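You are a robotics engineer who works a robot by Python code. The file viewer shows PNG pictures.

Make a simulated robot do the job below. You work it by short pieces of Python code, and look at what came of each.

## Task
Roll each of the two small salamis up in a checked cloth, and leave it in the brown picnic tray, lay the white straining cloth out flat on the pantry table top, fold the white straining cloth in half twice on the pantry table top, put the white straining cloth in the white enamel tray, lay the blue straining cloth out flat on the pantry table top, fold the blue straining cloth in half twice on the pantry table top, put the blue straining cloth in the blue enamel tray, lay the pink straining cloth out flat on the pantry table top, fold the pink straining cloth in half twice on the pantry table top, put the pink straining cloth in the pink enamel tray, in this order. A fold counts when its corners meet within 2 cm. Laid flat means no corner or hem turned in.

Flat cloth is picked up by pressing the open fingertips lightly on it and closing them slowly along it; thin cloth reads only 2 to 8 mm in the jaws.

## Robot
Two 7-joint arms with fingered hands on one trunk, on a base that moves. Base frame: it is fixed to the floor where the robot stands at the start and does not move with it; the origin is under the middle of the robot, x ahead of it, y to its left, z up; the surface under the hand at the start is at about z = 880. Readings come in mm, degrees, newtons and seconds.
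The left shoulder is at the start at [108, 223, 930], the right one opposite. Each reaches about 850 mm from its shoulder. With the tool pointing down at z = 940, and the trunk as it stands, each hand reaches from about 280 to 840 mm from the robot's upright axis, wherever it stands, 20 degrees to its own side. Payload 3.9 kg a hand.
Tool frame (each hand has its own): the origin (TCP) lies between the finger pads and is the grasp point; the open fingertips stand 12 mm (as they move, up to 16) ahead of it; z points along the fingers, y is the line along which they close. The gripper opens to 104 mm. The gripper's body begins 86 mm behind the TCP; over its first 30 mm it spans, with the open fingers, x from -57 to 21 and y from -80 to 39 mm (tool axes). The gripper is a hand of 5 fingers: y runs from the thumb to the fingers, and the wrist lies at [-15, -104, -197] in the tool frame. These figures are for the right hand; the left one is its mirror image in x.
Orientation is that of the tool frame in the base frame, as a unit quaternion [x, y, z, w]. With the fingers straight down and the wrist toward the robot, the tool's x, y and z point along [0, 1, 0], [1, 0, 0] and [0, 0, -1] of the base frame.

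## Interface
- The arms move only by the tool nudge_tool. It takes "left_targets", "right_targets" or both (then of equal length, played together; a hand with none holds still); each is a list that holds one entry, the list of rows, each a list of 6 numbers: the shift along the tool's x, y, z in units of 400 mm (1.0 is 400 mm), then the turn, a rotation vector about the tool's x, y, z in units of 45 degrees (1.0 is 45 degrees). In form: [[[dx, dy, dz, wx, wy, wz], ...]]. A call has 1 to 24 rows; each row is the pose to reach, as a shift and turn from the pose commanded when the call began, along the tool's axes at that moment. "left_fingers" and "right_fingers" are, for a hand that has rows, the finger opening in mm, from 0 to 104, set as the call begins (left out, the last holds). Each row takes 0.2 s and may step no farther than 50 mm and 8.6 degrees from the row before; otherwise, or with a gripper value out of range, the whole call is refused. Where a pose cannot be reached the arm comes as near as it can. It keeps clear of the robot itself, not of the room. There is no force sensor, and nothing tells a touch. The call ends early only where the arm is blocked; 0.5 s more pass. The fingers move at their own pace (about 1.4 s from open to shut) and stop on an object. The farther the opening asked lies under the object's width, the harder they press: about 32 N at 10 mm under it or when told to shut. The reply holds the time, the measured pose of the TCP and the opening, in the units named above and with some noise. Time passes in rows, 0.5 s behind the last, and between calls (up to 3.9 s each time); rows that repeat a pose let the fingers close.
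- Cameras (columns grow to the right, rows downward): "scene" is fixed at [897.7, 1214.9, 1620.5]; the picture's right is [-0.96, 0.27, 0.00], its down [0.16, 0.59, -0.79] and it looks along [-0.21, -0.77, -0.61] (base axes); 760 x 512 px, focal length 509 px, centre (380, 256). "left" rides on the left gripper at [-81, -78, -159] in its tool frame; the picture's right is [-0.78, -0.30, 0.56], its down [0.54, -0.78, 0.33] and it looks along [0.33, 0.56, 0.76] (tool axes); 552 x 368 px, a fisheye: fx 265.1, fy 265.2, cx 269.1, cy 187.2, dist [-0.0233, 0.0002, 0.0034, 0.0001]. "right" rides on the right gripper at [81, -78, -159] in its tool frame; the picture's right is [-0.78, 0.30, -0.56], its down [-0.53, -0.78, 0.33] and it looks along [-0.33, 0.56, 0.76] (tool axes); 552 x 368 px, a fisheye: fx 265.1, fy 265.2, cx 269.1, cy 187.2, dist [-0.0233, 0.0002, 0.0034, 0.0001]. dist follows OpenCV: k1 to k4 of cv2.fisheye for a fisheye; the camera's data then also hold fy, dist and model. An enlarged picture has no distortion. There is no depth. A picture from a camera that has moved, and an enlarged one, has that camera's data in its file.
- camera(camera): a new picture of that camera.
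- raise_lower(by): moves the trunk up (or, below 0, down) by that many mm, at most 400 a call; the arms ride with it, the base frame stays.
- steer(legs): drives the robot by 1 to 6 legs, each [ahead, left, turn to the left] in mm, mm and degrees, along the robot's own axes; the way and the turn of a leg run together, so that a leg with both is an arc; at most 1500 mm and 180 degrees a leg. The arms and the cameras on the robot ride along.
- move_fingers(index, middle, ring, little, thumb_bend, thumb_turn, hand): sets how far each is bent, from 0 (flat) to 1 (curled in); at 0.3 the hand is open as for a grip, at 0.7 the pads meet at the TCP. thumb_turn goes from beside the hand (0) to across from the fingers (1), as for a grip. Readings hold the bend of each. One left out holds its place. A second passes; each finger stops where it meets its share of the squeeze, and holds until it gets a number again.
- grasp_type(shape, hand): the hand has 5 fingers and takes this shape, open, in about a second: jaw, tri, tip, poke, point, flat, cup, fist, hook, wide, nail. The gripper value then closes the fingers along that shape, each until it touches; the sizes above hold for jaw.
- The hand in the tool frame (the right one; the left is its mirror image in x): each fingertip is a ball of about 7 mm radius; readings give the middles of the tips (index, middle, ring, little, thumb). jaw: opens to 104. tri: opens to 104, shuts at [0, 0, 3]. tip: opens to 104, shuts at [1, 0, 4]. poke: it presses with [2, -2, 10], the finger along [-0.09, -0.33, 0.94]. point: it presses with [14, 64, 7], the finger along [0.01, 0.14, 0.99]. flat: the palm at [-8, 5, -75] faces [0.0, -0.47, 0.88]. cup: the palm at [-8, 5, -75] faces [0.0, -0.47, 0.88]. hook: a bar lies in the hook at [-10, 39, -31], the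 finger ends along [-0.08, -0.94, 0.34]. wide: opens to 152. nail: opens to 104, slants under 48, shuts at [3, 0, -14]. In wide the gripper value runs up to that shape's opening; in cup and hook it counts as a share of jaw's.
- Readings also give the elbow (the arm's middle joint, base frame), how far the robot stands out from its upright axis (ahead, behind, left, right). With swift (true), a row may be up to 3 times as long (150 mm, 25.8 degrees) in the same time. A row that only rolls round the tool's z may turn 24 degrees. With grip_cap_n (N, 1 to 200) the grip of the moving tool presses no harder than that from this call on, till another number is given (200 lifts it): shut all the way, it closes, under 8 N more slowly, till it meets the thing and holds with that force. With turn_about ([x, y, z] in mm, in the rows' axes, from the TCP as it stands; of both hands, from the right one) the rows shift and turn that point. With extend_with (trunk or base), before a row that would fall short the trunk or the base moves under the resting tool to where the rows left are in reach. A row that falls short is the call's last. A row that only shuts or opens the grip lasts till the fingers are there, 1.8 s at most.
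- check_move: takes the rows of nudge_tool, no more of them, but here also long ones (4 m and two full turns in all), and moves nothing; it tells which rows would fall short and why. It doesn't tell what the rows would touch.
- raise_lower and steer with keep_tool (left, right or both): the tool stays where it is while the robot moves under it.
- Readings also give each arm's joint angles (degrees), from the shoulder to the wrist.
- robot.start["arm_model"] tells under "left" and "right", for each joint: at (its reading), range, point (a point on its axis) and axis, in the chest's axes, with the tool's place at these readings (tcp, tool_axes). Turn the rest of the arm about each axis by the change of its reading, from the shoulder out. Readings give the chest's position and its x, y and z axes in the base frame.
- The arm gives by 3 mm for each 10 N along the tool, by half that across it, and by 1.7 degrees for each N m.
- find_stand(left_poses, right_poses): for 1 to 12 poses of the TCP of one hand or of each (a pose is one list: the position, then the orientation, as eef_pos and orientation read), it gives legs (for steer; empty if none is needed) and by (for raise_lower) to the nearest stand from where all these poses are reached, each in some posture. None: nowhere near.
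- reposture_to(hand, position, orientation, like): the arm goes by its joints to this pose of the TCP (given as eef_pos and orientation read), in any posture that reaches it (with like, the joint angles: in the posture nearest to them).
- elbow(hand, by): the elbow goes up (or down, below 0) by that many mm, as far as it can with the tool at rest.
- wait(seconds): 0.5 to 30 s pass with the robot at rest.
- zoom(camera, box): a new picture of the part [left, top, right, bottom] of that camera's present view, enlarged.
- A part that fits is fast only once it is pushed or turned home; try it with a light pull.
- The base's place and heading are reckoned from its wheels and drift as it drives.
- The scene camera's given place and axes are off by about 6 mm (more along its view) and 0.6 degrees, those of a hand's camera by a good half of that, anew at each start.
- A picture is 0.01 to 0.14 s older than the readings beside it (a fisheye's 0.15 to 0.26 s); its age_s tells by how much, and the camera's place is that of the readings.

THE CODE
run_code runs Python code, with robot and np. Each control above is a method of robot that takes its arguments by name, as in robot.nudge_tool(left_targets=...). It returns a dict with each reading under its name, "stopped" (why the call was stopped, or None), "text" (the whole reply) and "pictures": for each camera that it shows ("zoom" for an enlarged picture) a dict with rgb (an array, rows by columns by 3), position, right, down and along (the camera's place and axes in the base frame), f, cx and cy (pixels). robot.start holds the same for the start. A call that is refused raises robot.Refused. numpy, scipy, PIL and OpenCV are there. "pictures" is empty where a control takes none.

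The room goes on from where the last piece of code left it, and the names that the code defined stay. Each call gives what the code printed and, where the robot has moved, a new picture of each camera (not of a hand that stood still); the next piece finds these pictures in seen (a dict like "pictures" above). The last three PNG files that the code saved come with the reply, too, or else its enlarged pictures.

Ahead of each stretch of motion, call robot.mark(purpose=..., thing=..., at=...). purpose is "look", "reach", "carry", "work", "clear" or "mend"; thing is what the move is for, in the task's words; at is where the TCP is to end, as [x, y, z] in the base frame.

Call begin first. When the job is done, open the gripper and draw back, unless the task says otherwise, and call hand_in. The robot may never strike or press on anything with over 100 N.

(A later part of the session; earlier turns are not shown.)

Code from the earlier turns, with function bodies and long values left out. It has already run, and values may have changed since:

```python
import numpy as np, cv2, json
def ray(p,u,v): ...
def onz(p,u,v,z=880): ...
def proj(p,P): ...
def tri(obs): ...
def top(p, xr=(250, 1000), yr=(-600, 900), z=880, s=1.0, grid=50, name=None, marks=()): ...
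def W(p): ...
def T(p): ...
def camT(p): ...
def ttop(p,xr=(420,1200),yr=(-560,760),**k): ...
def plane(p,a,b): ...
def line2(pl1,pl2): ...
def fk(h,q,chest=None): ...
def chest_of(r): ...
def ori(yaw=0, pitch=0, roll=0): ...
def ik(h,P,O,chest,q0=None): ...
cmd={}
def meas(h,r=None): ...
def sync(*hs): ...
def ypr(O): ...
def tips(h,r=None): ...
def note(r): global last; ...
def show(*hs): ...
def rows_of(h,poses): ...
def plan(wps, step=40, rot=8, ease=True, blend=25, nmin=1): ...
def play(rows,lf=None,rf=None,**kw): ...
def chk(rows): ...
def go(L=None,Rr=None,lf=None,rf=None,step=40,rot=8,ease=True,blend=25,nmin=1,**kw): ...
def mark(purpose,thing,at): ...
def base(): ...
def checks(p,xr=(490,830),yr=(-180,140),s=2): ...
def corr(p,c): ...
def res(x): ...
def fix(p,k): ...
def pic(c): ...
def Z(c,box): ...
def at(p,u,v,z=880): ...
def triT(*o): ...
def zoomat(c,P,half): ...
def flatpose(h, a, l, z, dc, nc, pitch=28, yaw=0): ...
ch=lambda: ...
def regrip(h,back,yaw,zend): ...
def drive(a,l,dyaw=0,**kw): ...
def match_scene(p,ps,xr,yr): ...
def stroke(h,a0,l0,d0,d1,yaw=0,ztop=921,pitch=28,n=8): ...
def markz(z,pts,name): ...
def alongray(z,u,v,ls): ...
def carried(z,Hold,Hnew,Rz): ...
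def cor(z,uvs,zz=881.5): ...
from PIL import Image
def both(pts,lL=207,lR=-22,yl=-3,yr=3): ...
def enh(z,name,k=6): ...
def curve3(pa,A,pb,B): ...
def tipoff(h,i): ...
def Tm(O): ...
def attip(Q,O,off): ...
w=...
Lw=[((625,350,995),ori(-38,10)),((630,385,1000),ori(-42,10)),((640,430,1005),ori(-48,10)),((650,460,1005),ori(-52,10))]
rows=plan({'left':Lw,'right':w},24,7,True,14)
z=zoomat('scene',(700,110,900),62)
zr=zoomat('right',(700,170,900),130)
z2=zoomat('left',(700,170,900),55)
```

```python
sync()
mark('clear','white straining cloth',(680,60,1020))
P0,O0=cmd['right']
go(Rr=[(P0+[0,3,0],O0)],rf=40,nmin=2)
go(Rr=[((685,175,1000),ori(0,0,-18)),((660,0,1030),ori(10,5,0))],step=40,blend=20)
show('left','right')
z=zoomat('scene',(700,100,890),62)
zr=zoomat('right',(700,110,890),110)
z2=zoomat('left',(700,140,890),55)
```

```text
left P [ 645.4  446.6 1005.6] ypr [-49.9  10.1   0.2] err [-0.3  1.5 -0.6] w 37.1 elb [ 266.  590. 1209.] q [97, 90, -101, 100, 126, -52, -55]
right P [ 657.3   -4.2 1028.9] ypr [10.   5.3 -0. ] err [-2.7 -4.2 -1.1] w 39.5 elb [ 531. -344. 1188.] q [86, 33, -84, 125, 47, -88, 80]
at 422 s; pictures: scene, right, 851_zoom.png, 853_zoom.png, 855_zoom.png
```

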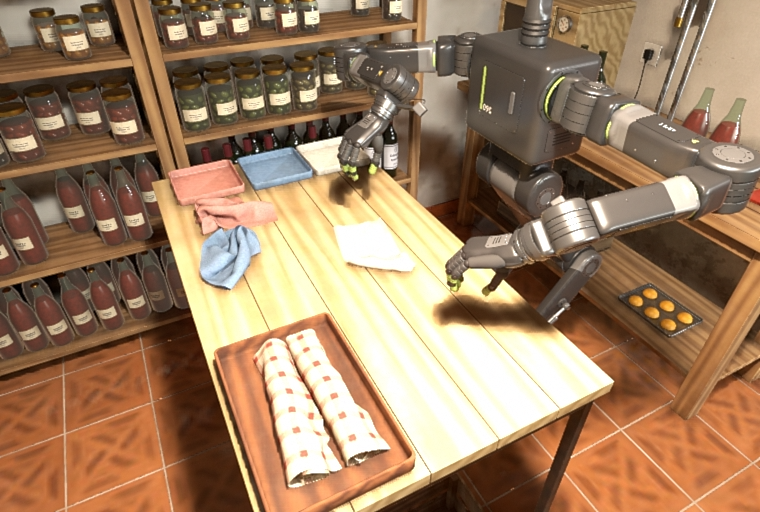

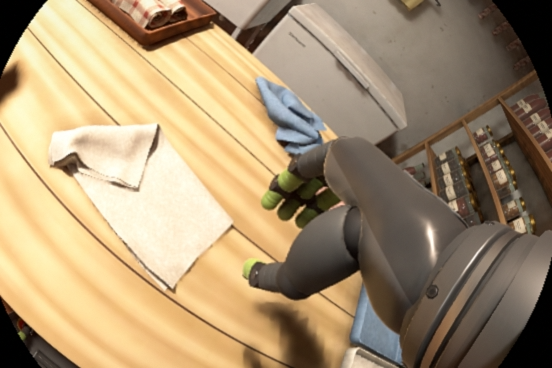

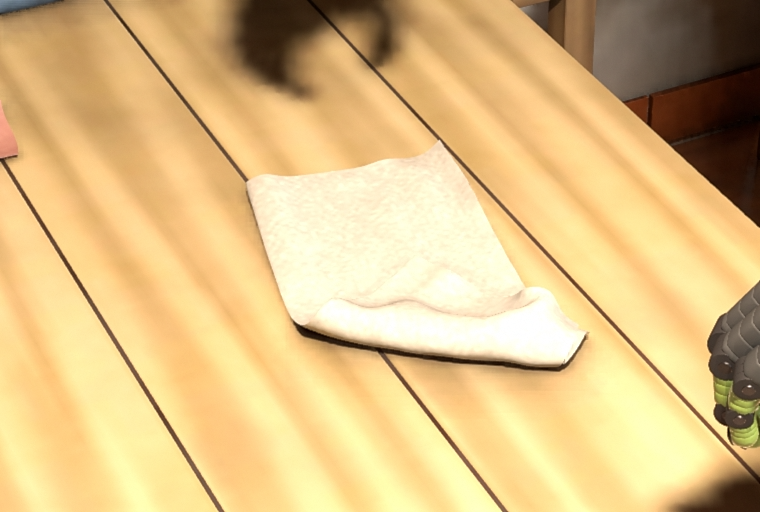

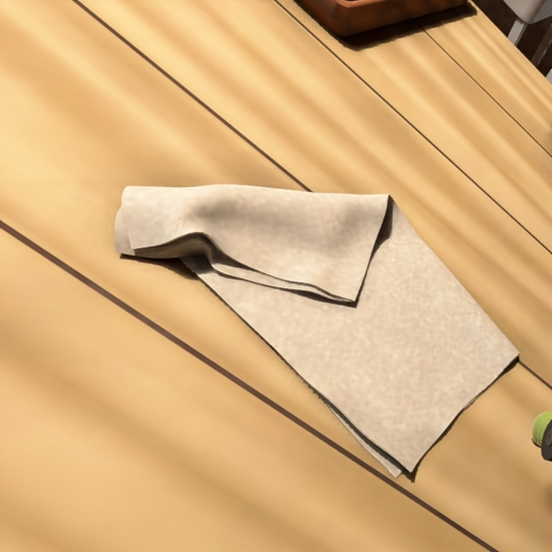

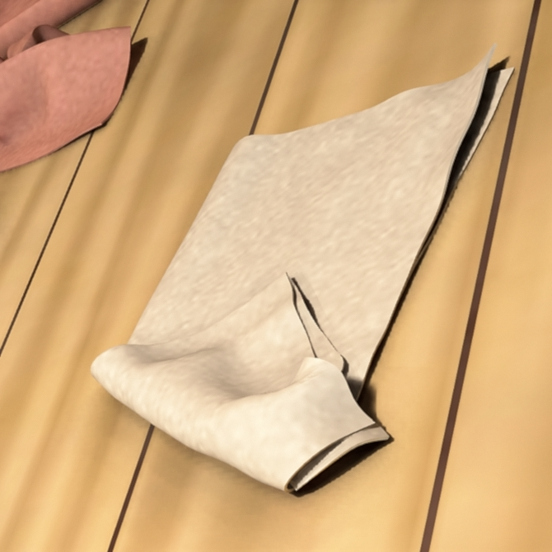

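```python
zr2=zoomat('right',(660,140,895),42); zl2=zoomat('left',(660,140,895),28); zs2=zoomat('scene',(660,140,895),24)
print('base L1',at(zr,397,475,882).round(1),'L2',at(zr,412,471,890).round(1),'far',at(zr,519,356,884).round(1),'diag far',triT((zr,390,196),(z2,92,365)),'diag near',triT((zr,124,188),(z2,290,488)),'tip',triT((zr,356,302),(z2,288,272)))
```

```text
base L1 [613.8  10.5 882. ] L2 [618.8   5.5 890. ] far [740.4 -14.6 884. ] diag far (array([765.3, 149.4, 899.9]), [1.7, 1.7]) diag near (array([651.8, 237.8, 890.6]), [0.9, 0.9]) tip (array([684.6, 107.4, 886. ]), [2.1, 2.1])
at 422 s; pictures: 858_zoom.png, 860_zoom.png, 862_zoom.png
```

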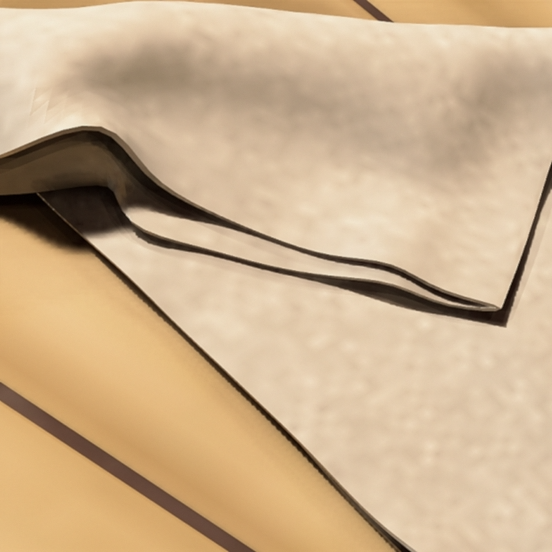

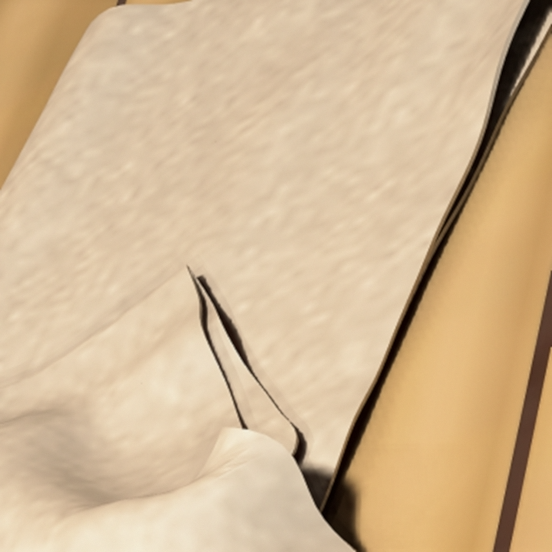

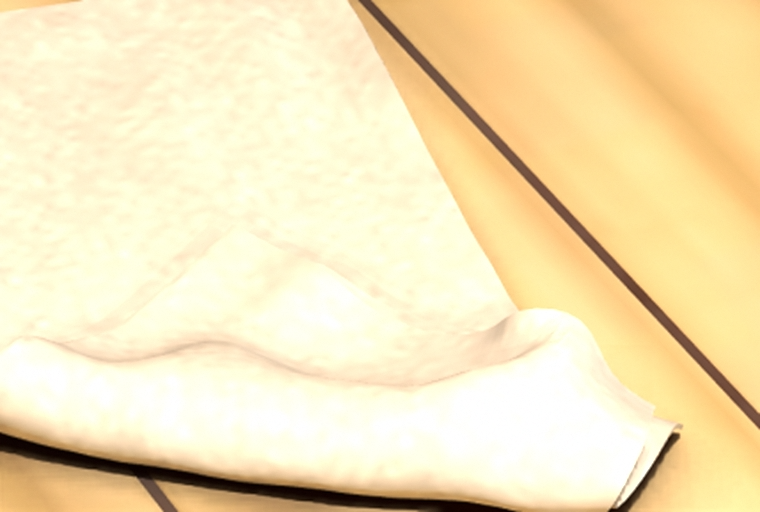

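```python
zr3=zoomat('right',(640,195,895),28); zl3=zoomat('left',(640,195,895),28)
print('L4 apex',triT((zr2,95,128),(zl2,240,428),(zs2,540,310)))
print('L3 foot',triT((zr2,135,230),(zl2,300,440)))
print('tip',triT((zr2,500,308),(zl2,188,266)))
print('base near edge',at(zr2,40,195,882).round(1),at(zr2,400,545,882).round(1))
```

```text
L4 apex (array([648.8, 189.3, 908. ]), [3.5, 2.1, 2.1])
L3 foot (array([645.9, 174.4, 886.6]), [1.1, 1.1])
tip (array([684.4, 108.7, 887.1]), [1.7, 1.7])
base near edge [642.4 193.6 882. ] [626.5  83.5 882. ]
at 422 s; pictures: 864_zoom.png, 866_zoom.png
```

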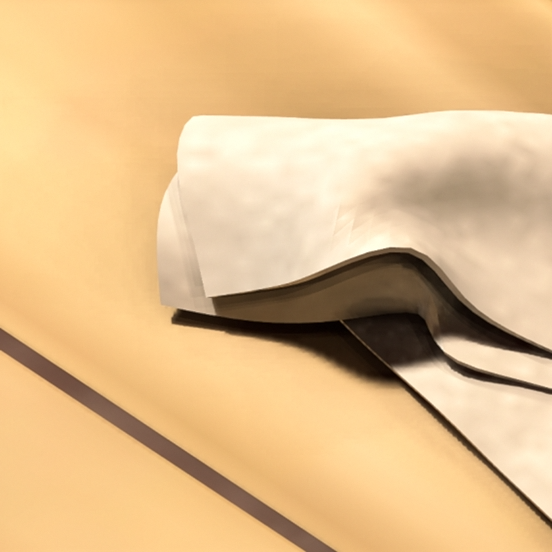

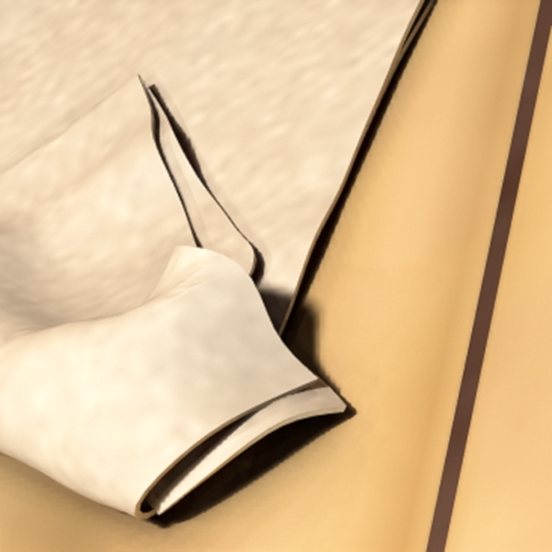

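```python
Lw=[((675,120,985),ori(-92,2)),((680,30,930),ori(-101,-1)),((679.5,26.5,908),ori(-101,-1)),((679.5,26.5,891),ori(-101,-1))]
Rw=[((640,-190,1030),ori(35,8)),((635,-225,1020),ori(45,12)),((635,-228,1020),ori(46,12)),((635,-230,1020),ori(47,12))]
rows=plan({'left':Lw,'right':Rw},40,8,True,12); print(chk(rows)[:120])
seq=[(Lw[-1]),((690,90,1040),ori(-95,0)),((700,165,1145),ori(-90,0)),((700,70,1035),ori(-90,-5)),((700,-25,960),ori(-90,-5)),((700,80,955),ori(-90,30)),((700,143,910),ori(-90,38))]
print(chk(plan({'left':Lw[:-1]+seq,'right':Rw[:-1]+[Rw[-1]]*len(seq)},60,12))[:300])
```

```text
every row is in reach
left fingertips at the last pose, as now bent (base frame): [[658.0, 139.0, 884.0], [675.0, 139.0,
every row is in reach
left fingertips at the last pose, as now bent (base frame): [[658.0, 259.0, 920.0], [675.0, 262.0, 920.0], [690.0, 268.0, 923.0], [703.0, 277.0, 934.0], [655.0, 300.0, 890.0]]
right fingertips at the last pose, as now bent (base frame): [[676.0, -77.0, 1021.0], [691.0, -86.0, 1
at 422 s; pictures: scene
```

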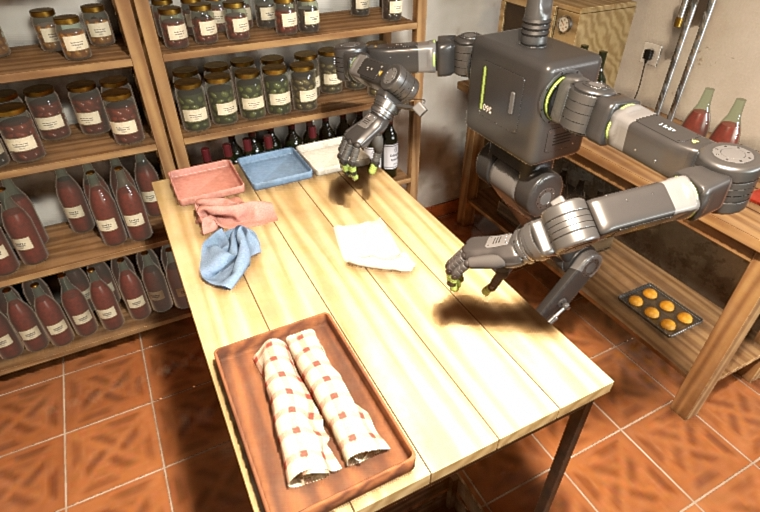

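```python
mark('mend','white straining cloth',(679.5,26.5,891))
play(rows,lf=42); show('left','right'); print(tips('left').round(1))
zl=zoomat('left',(675,15,885),90)
zr=zoomat('right',(675,10,890),45)
```

```text
left P [682.6  25.1 894.3] ypr [-100.6   -0.9    0.2] err [ 3.1 -1.4  3.3] w 41.2 elb [ 556.  365. 1187.] q [87, 21, -106, 81, 120, -48, -56]
right P [ 631.8 -233.7 1019.9] ypr [46.6 12.3  0.2] err [-3.2 -3.7 -0.1] w 39.5 elb [ 289. -506. 1206.] q [80, 86, -82, 122, 101, -40, -18]
[[ 6.712e+02 -7.000e-01  8.901e+02]
 [ 6.888e+02 -3.300e+00  8.901e+02]
 [ 7.034e+02 -6.900e+00  8.936e+02]
 [ 7.182e+02 -1.220e+01  9.061e+02]
 [ 6.877e+02  5.340e+01  8.921e+02]]
at 426 s; pictures: scene, right, left, 872_zoom.png, 874_zoom.png
```

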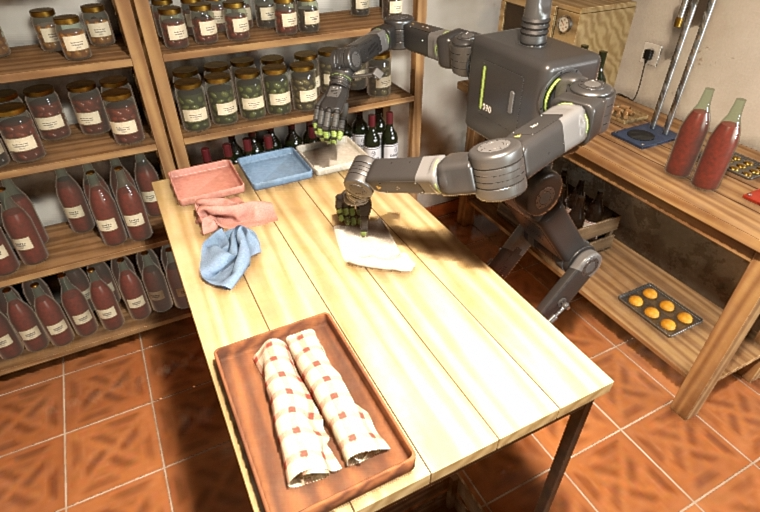

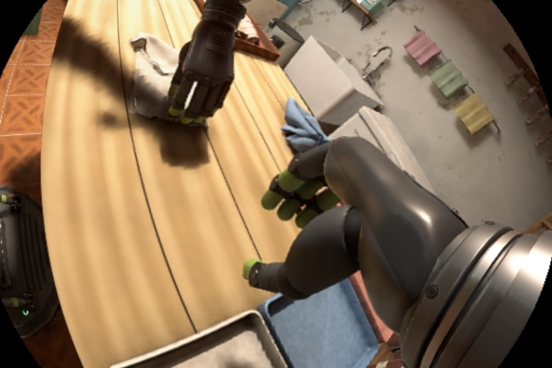

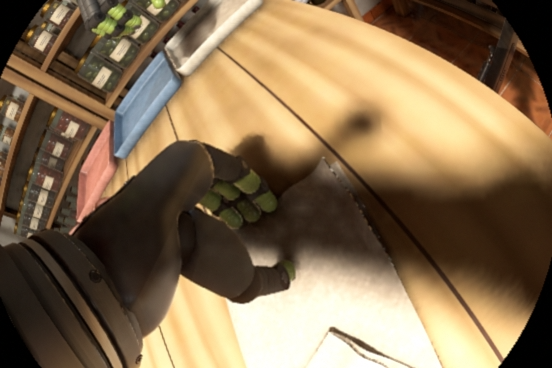

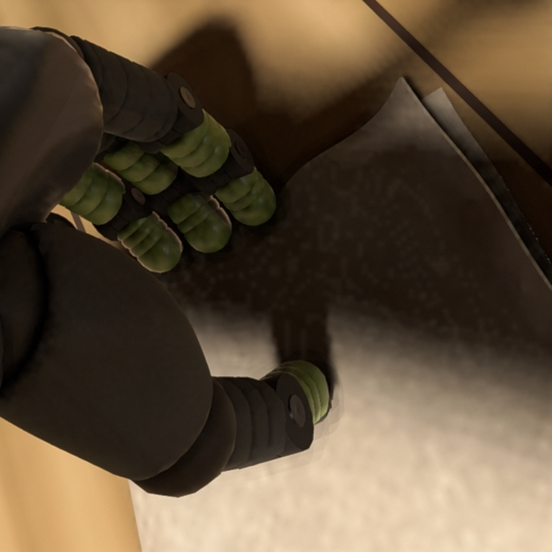

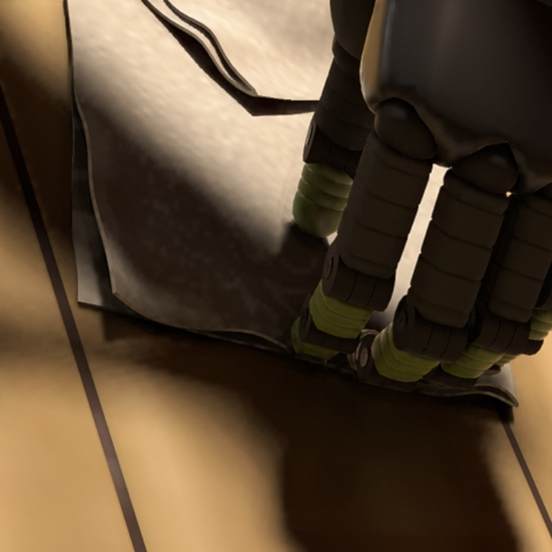

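```python
mark('mend','white straining cloth',(683,45,950))
go(L=[((679.5,26.5,890.5),ori(-101,0))],lf=0,nmin=6,grip_cap_n=14)
show('left')
go(L=[((680,28,912),ori(-101,0)),((683,42,950),ori(-100,2))],step=15,blend=8)
show('left')
zl=zoomat('left',(675,35,930),110)
zr=zoomat('right',(680,40,920),55)
```

```text
left P [683.1  25.1 893.1] ypr [-100.5    0.2    0.3] err [ 3.6 -1.4  2.6] w 6.7 elb [ 555.  366. 1181.] q [86, 22, -105, 81, 120, -47, -57]
left P [685.9  43.5 948. ] ypr [-99.8   1.4  -0.1] err [ 2.9  1.5 -2. ] w 0.0 elb [ 547.  391. 1208.] q [91, 26, -103, 85, 123, -51, -56]
at 430 s; pictures: scene, left, 879_zoom.png, 881_zoom.png
```

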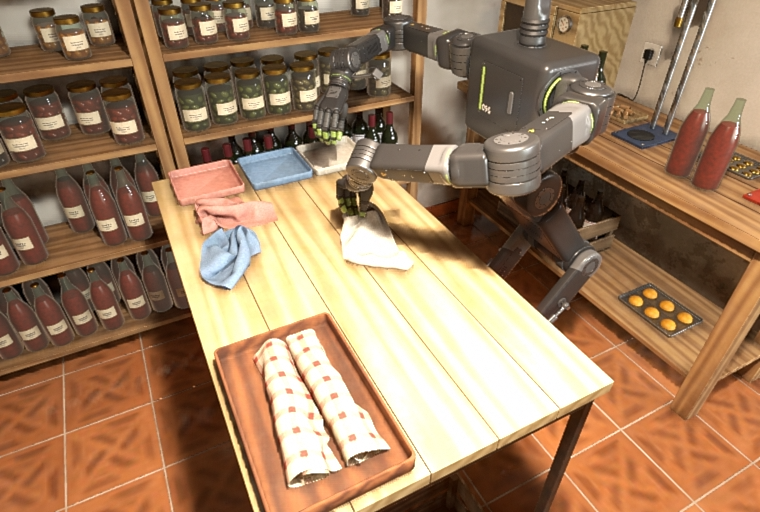

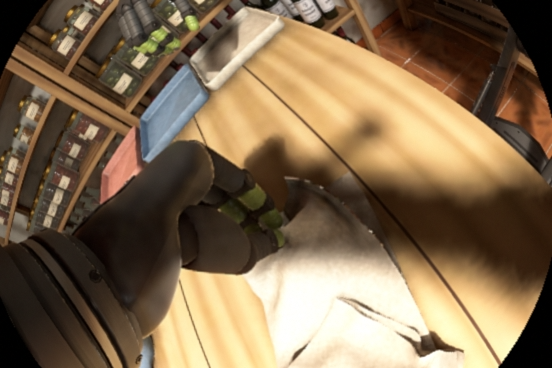

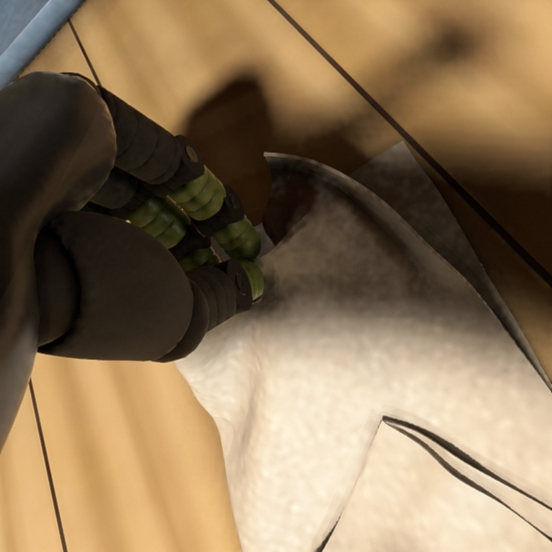

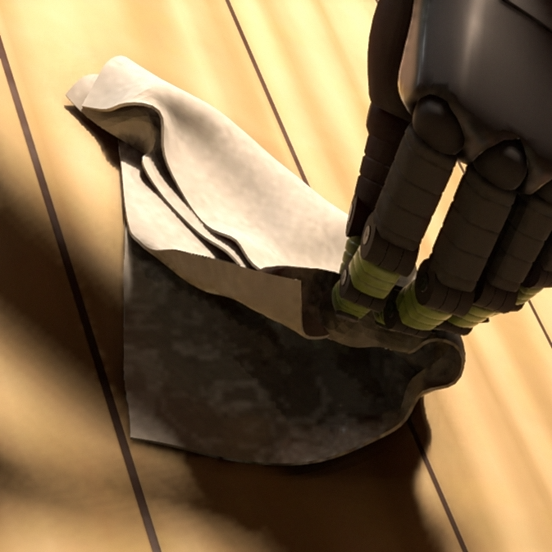

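```python
go(L=[((679,22,912),ori(-101,0)),((678.5,22,892),ori(-101,-2))],step=18,blend=6)
go(L=[((678.5,22,892),ori(-101,-2))],lf=46,nmin=3)
go(L=[((679,26,905),ori(-101,-1))],step=12)
show('left'); print(tips('left').round(1))
zl=zoomat('left',(675,15,885),95)
zr=zoomat('right',(675,10,890),45)
```

```text
left P [681.7  28.2 901.5] ypr [-100.4   -1.3    0. ] err [ 2.7  2.2 -3.5] w 44.2 elb [ 555.  370. 1193.] q [88, 22, -105, 83, 119, -48, -55]
[[671.6   0.  896. ]
 [687.   -3.1 896.5]
 [702.5  -7.5 901.2]
 [717.8 -11.1 913.3]
 [686.9  58.7 899.6]]
at 435 s; pictures: scene, left, 887_zoom.png, 889_zoom.png
```

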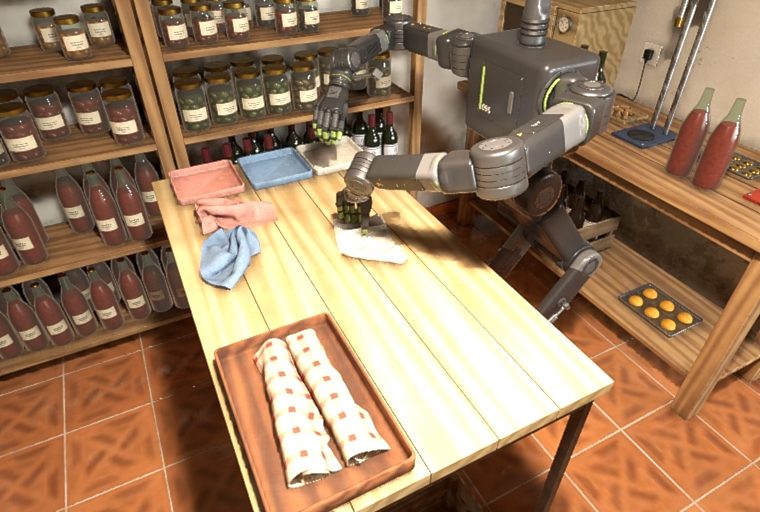

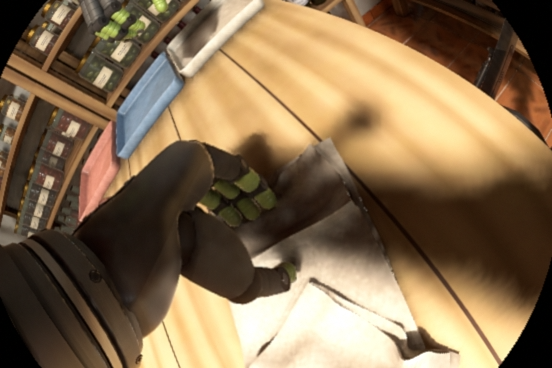

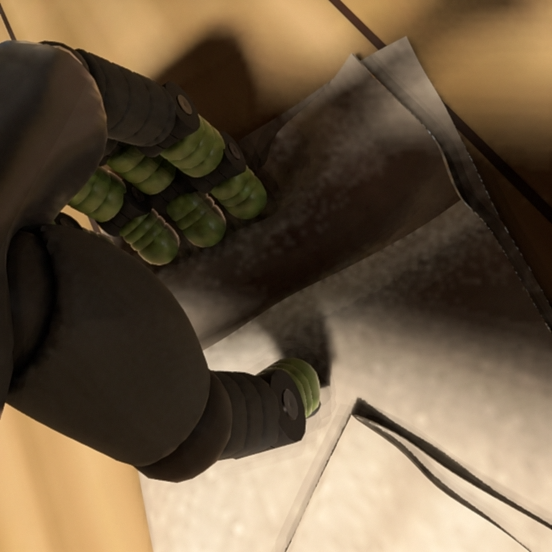

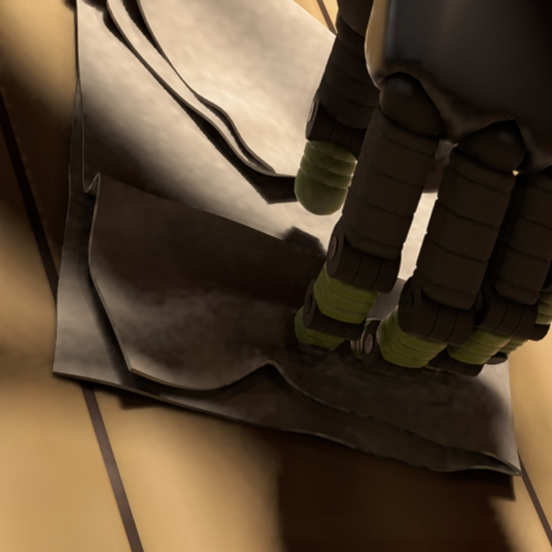

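```python
print('L1',at(zr,53,371,882).round(1),at(zl,406,38,882).round(1),'L2',triT((zr,130,370),(zl,353,53)),'far',at(zr,520,472,884).round(1))
print('L1 hem',cor(zr,[(170,405),(290,434),(420,468)],882),'L2 hem',cor(zr,[(210,391),(320,402),(420,437)],886))
print('ridge',triT((zr,100,175),(zl,462,199)),'dogear tip',triT((zr,272,197),(zl,356,402)))
```

```text
L1 [599.2 -17.7 882. ] [597.9 -12.7 882. ] L2 (array([614.5, -19.5, 887.4]), [1.5, 1.5]) far [731.4 -44.2 884. ]
L1 hem [[626.  -25.9]
 [657.5 -33.2]
 [695.9 -43.2]] L2 hem [[636.3 -23.1]
 [668.1 -23.4]
 [697.3 -34. ]]
ridge (array([619.7,  45.7, 894.7]), [1.7, 1.7]) dogear tip (array([678.8,  66.3, 882.1]), [1.4, 1.4])
at 435 s; pictures: none, as the robot has not moved
```

```python
go(L=[((677,15,904),ori(-102,0)),((677,15,890.5),ori(-102,0))],lf=56,step=8,blend=3)
print(tips('left').round(1))
go(L=[cmd['left']],lf=18,nmin=4,grip_cap_n=14)
show('left')
zl=zoomat('left',(670,15,885),95)
zr=zoomat('right',(665,10,890),45)
```

```text
[[668.1 -15.9 888.8]
 [683.1 -19.8 889.1]
 [699.3 -24.9 892.8]
 [713.7 -29.3 905.5]
 [686.9  51.5 889.6]]
left P [681.   15.5 892. ] ypr [-101.6   -0.     0.2] err [4.  0.5 1.5] w 20.0 elb [ 557.  359. 1177.] q [86, 20, -104, 81, 119, -48, -56]
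at 438 s; pictures: scene, left, 894_zoom.png, 896_zoom.png
```

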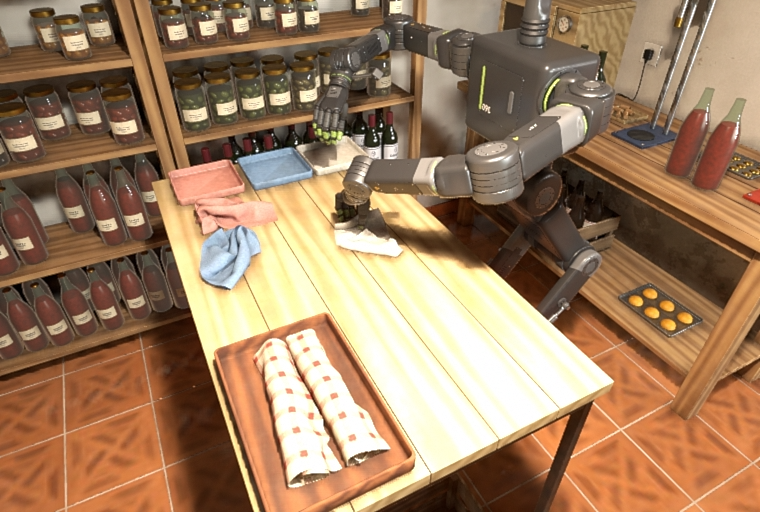

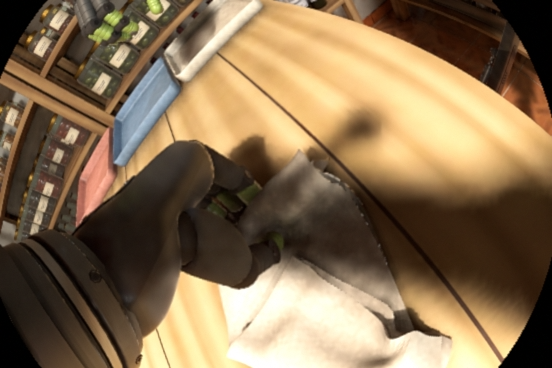

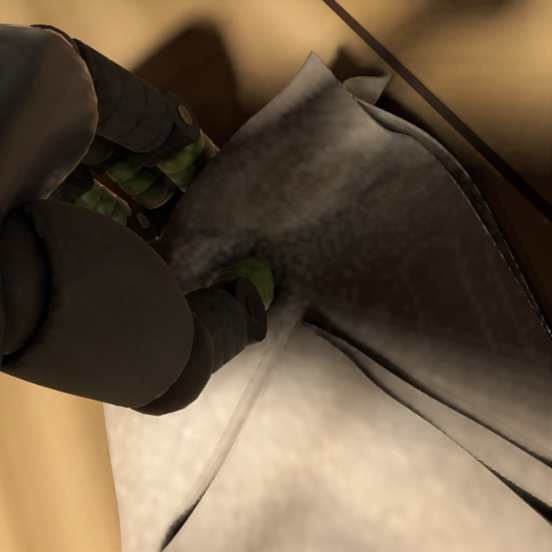

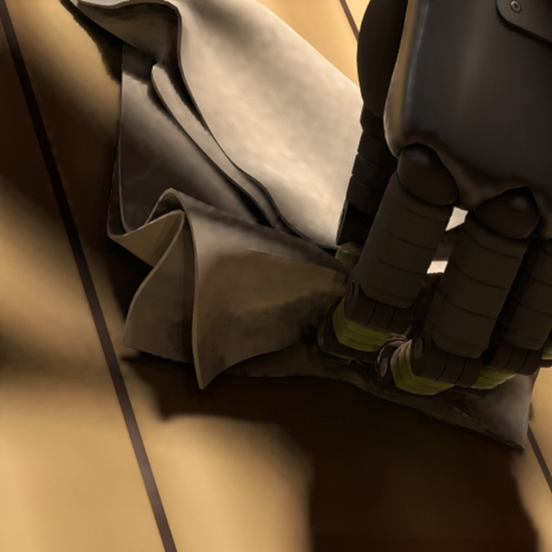

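```python
go(L=[cmd['left']],lf=0,nmin=3,grip_cap_n=15)
show('left')
go(L=[((678,17,912),ori(-102,0)),((683,38,960),ori(-100,2))],step=18,blend=8)
show('left')
zr=zoomat('right',(680,40,920),60)
```

```text
left P [679.1  14.9 892.4] ypr [-101.6   -0.     0.2] err [ 2.1 -0.1  1.9] w 10.8 elb [ 557.  359. 1177.] q [86, 21, -104, 81, 119, -48, -56]
left P [686.   39.3 958.1] ypr [-99.6   1.6  -0. ] err [ 3.   1.3 -1.9] w 4.1 elb [ 545.  393. 1207.] q [92, 26, -101, 85, 122, -52, -54]
at 441 s; pictures: scene, left, 901_zoom.png
```

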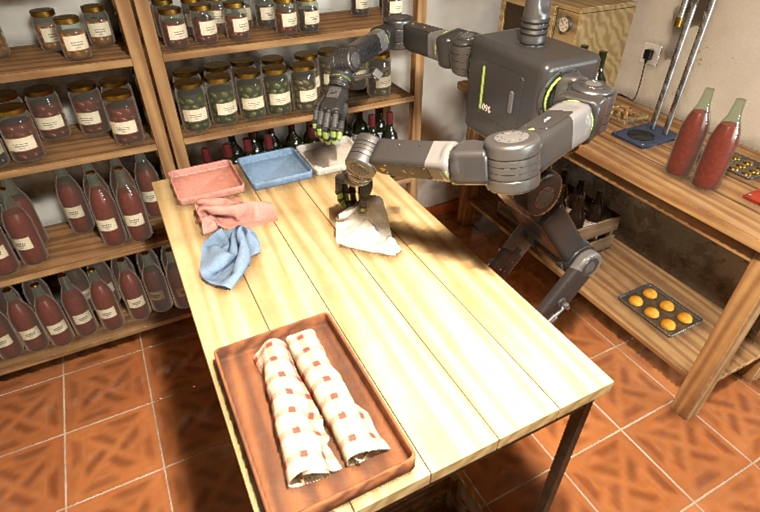

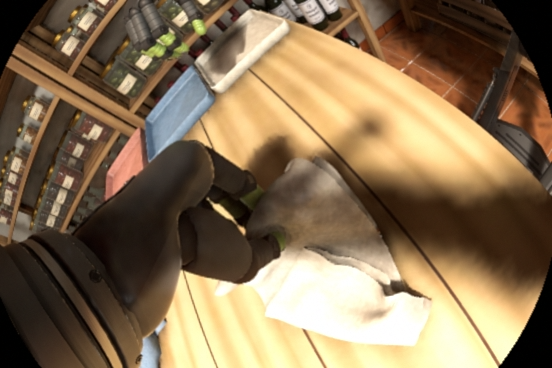

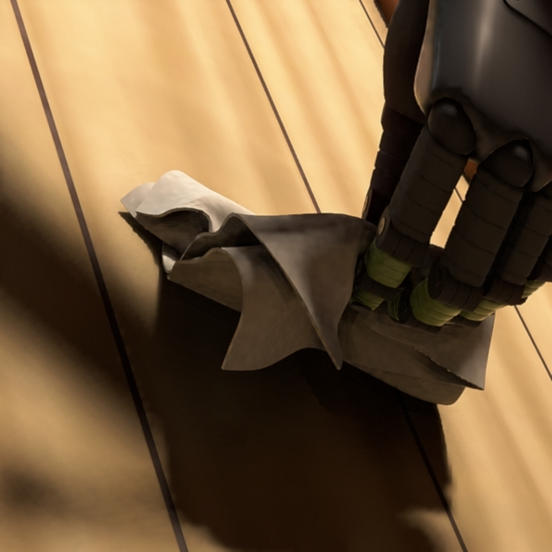

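```python
mark('mend','white straining cloth',(697,150,1140))
go(L=[((690,85,1040),ori(-95,2)),((697,150,1140),ori(-90,0))],step=30,blend=15)
show('left')
z=zoomat('scene',(700,150,1010),75)
zr=zoomat('right',(695,150,1010),110)
```

```text
left P [ 697.7  149.9 1138.5] ypr [-89.6  -0.3   0. ] err [ 0.7 -0.1 -1.5] w 3.7 elb [ 493.  464. 1299.] q [111, 40, -98, 88, 130, -70, -46]
at 444 s; pictures: scene, left, 905_zoom.png, 907_zoom.png
```

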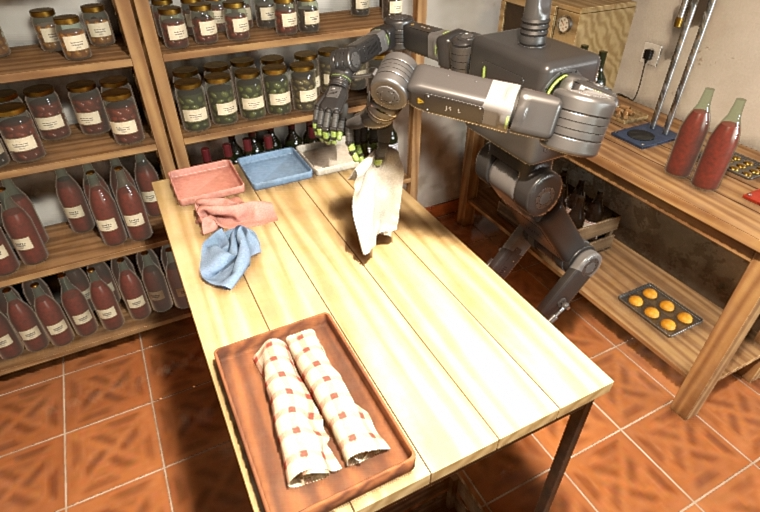

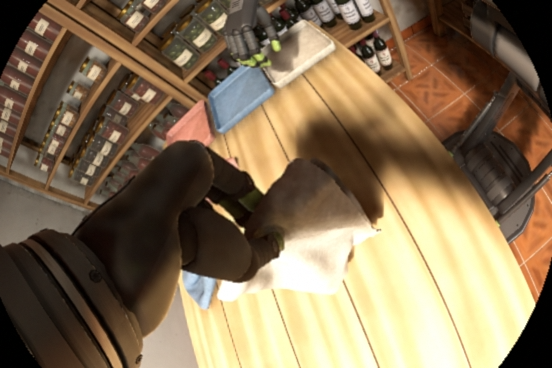

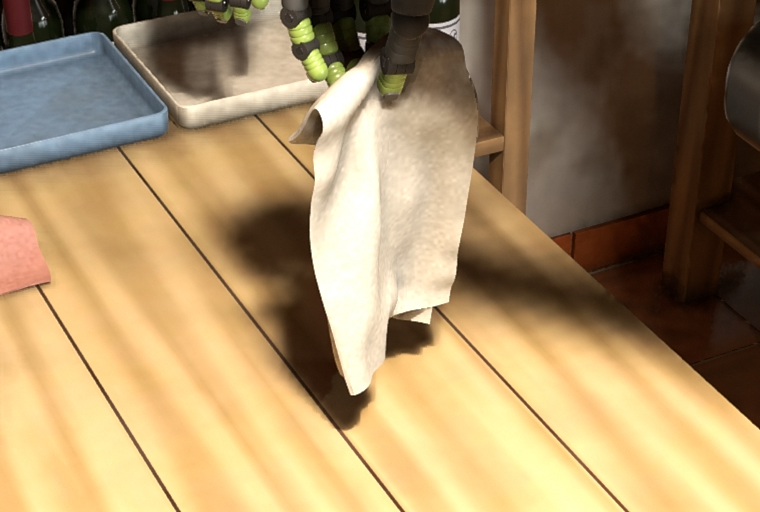

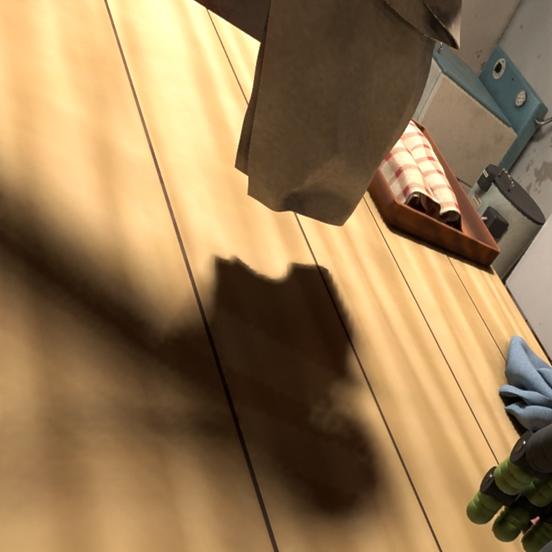

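```python
print('far',triT((z,357,394),(zr,342,225)),'L3',triT((z,450,302),(zr,235,167)),'L4',triT((z,430,323),(zr,247,194)))
print('tail far corner',triT((z,290,141),(zr,459,48)))
pr=pic('right'); Image.fromarray(pr['rgb']).resize((1104,736)).save('r.png')
```

```text
far (array([738.8, 167.9, 924.3]), [11.0, 11.0]) L3 (array([638.5, 139.2, 949.3]), [2.7, 2.7]) L4 (array([651.2, 135.7, 933.6]), [3.4, 3.4])
tail far corner (array([ 759. ,  142.4, 1105.8]), [2.5, 2.5])
at 446 s; pictures: r.png
```

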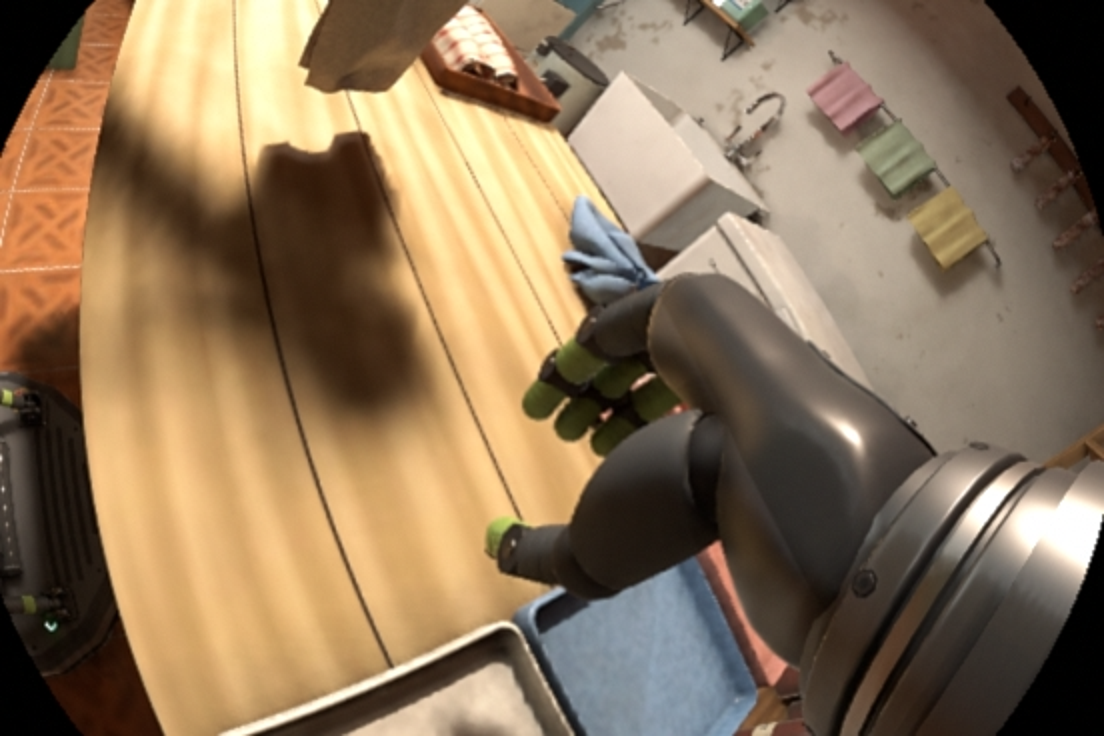

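```python
mark('mend','white straining cloth',(698,-35,945))
go(L=[((698,140,1100),ori(-90,0)),((698,100,1048),ori(-90,-3)),((698,40,992),ori(-90,-6)),((698,-35,945),ori(-90,-8))],step=22,blend=15)
show('left')
z=zoomat('scene',(700,60,900),60)
zl=zoomat('left',(690,60,885),150)
zr=zoomat('right',(690,60,890),60)
```

```text
left P [701.7 -33.5 941.3] ypr [-89.8  -8.4   0.2] err [ 3.7  1.5 -3.7] w 3.7 elb [ 570.  298. 1231.] q [96, 10, -108, 76, 115, -49, -33]
at 450 s; pictures: scene, left, 912_zoom.png, 914_zoom.png, 916_zoom.png
```

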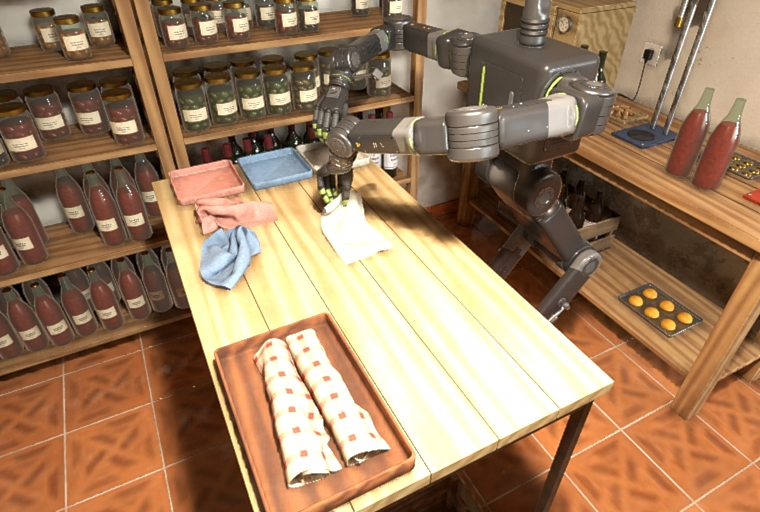

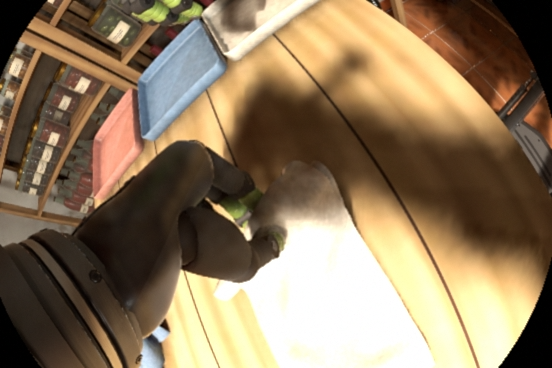

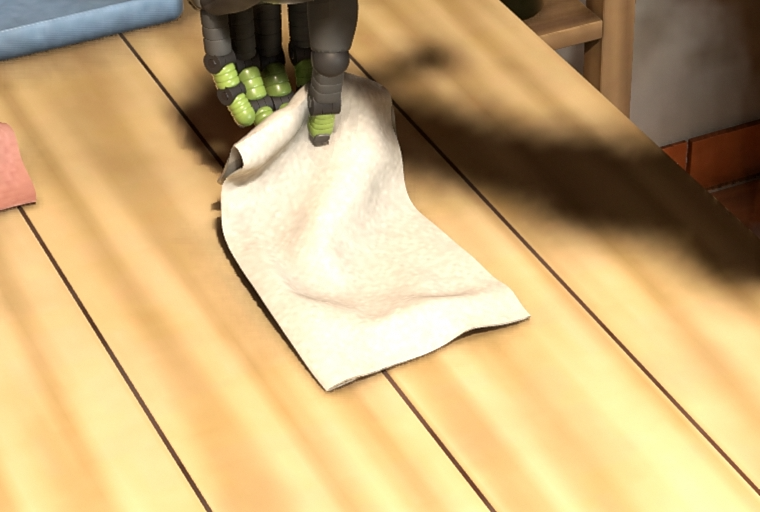

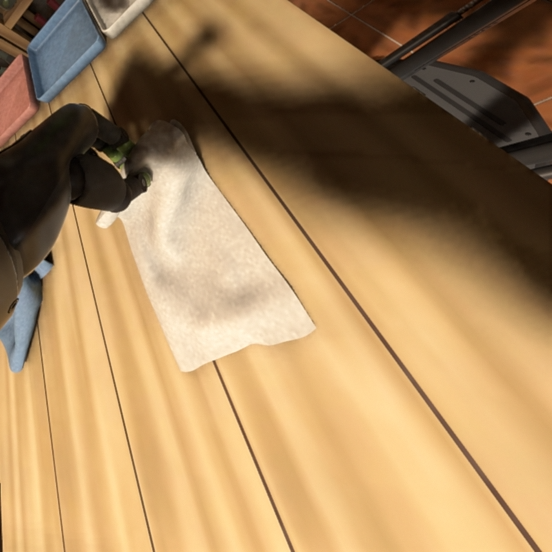

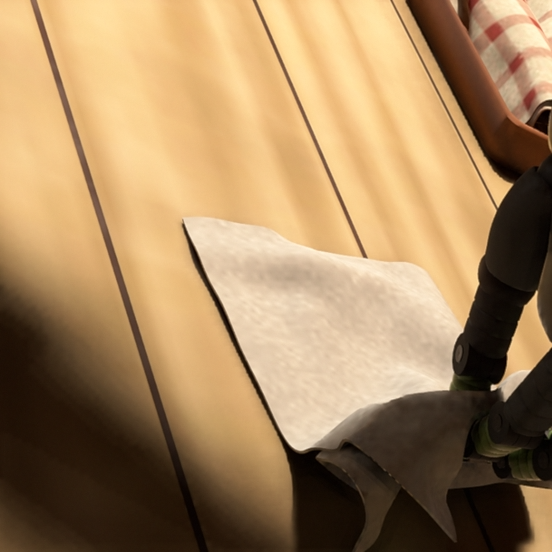

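```python
print('scene',cor(z,[(529,317),(328,390),(270,318),(225,240),(415,203)],883))
print('left',cor(zl,[(315,327),(184,371),(250,236),(155,300),(135,250)],883))
print('right',cor(zr,[(183,219),(290,445),(412,264)],883))
zs=zoomat('scene',(660,165,885),22)
```

```text
scene [[640.1 131.4]
 [769.5 141.1]
 [772.2  65.6]
 [766.  -19.5]
 [647.1  -4.3]]
left [[638.7 128. ]
 [766.7 142.3]
 [645.8  56.8]
 [771.5  82.5]
 [775.3  28.9]]
right [[640.3 123.3]
 [653.4  -7.6]
 [763.1 140.8]]
at 450 s; pictures: 919_zoom.png
```

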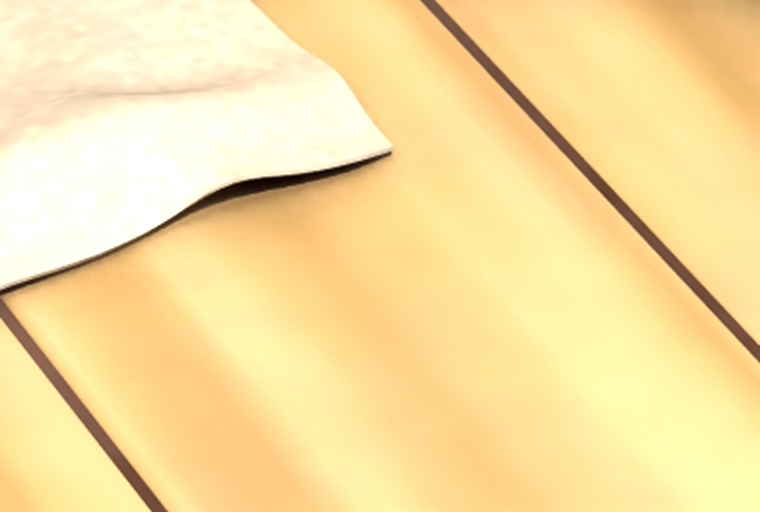

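```python
zl2=zoomat('left',(660,120,883),32); zr2=zoomat('right',(645,90,883),22)
enh(zs,'e.png',5)
Image.fromarray(zl2['rgb']).save('a.png'); Image.fromarray(zr2['rgb']).save('b.png')
```

```text
at 450 s; pictures: e.png, a.png, b.png
```

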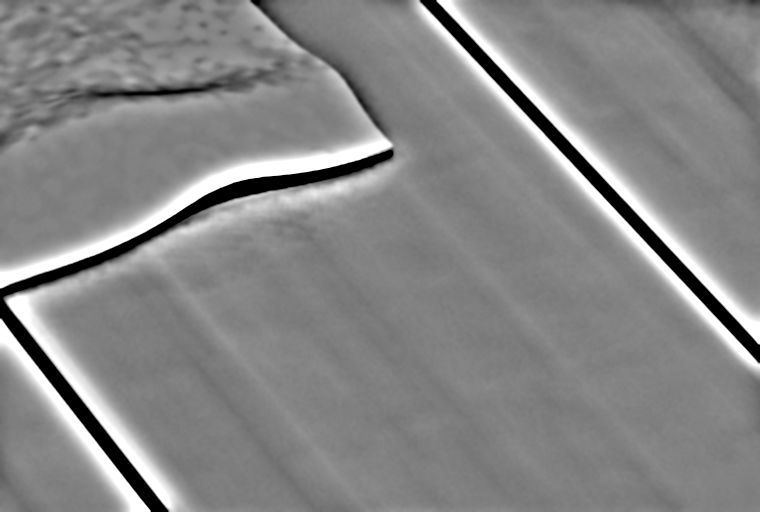

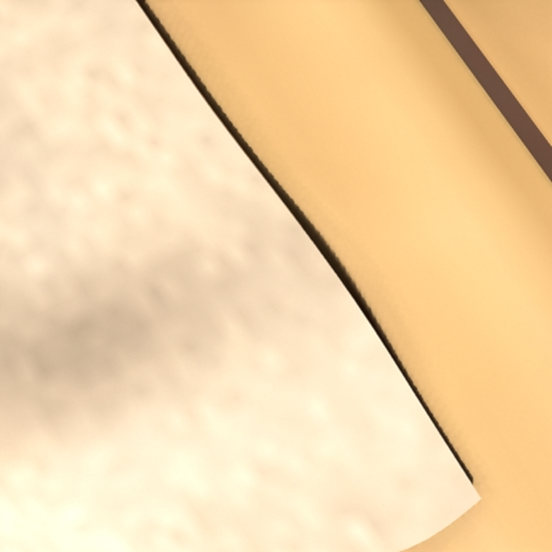

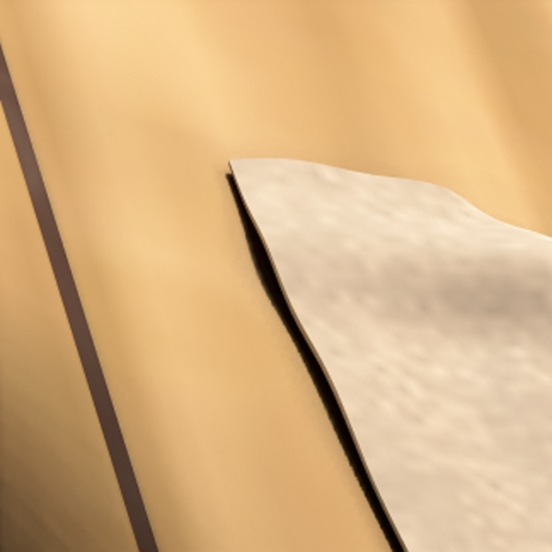

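```python
mark('mend','white straining cloth',(697,85,1062))
go(L=[((698,25,1000),ori(-90,-4)),((697,85,1062),ori(-90,0))],step=25,blend=15)
show('left')
zr=zoomat('right',(695,105,900),45)
z=zoomat('scene',(700,115,910),40)
```

```text
left P [ 698.7   87.2 1060. ] ypr [-89.8  -0.2   0.3] err [ 1.7  2.2 -2. ] w 3.7 elb [ 523.  427. 1276.] q [104, 33, -101, 90, 125, -57, -42]
at 452 s; pictures: scene, left, 926_zoom.png, 928_zoom.png
```

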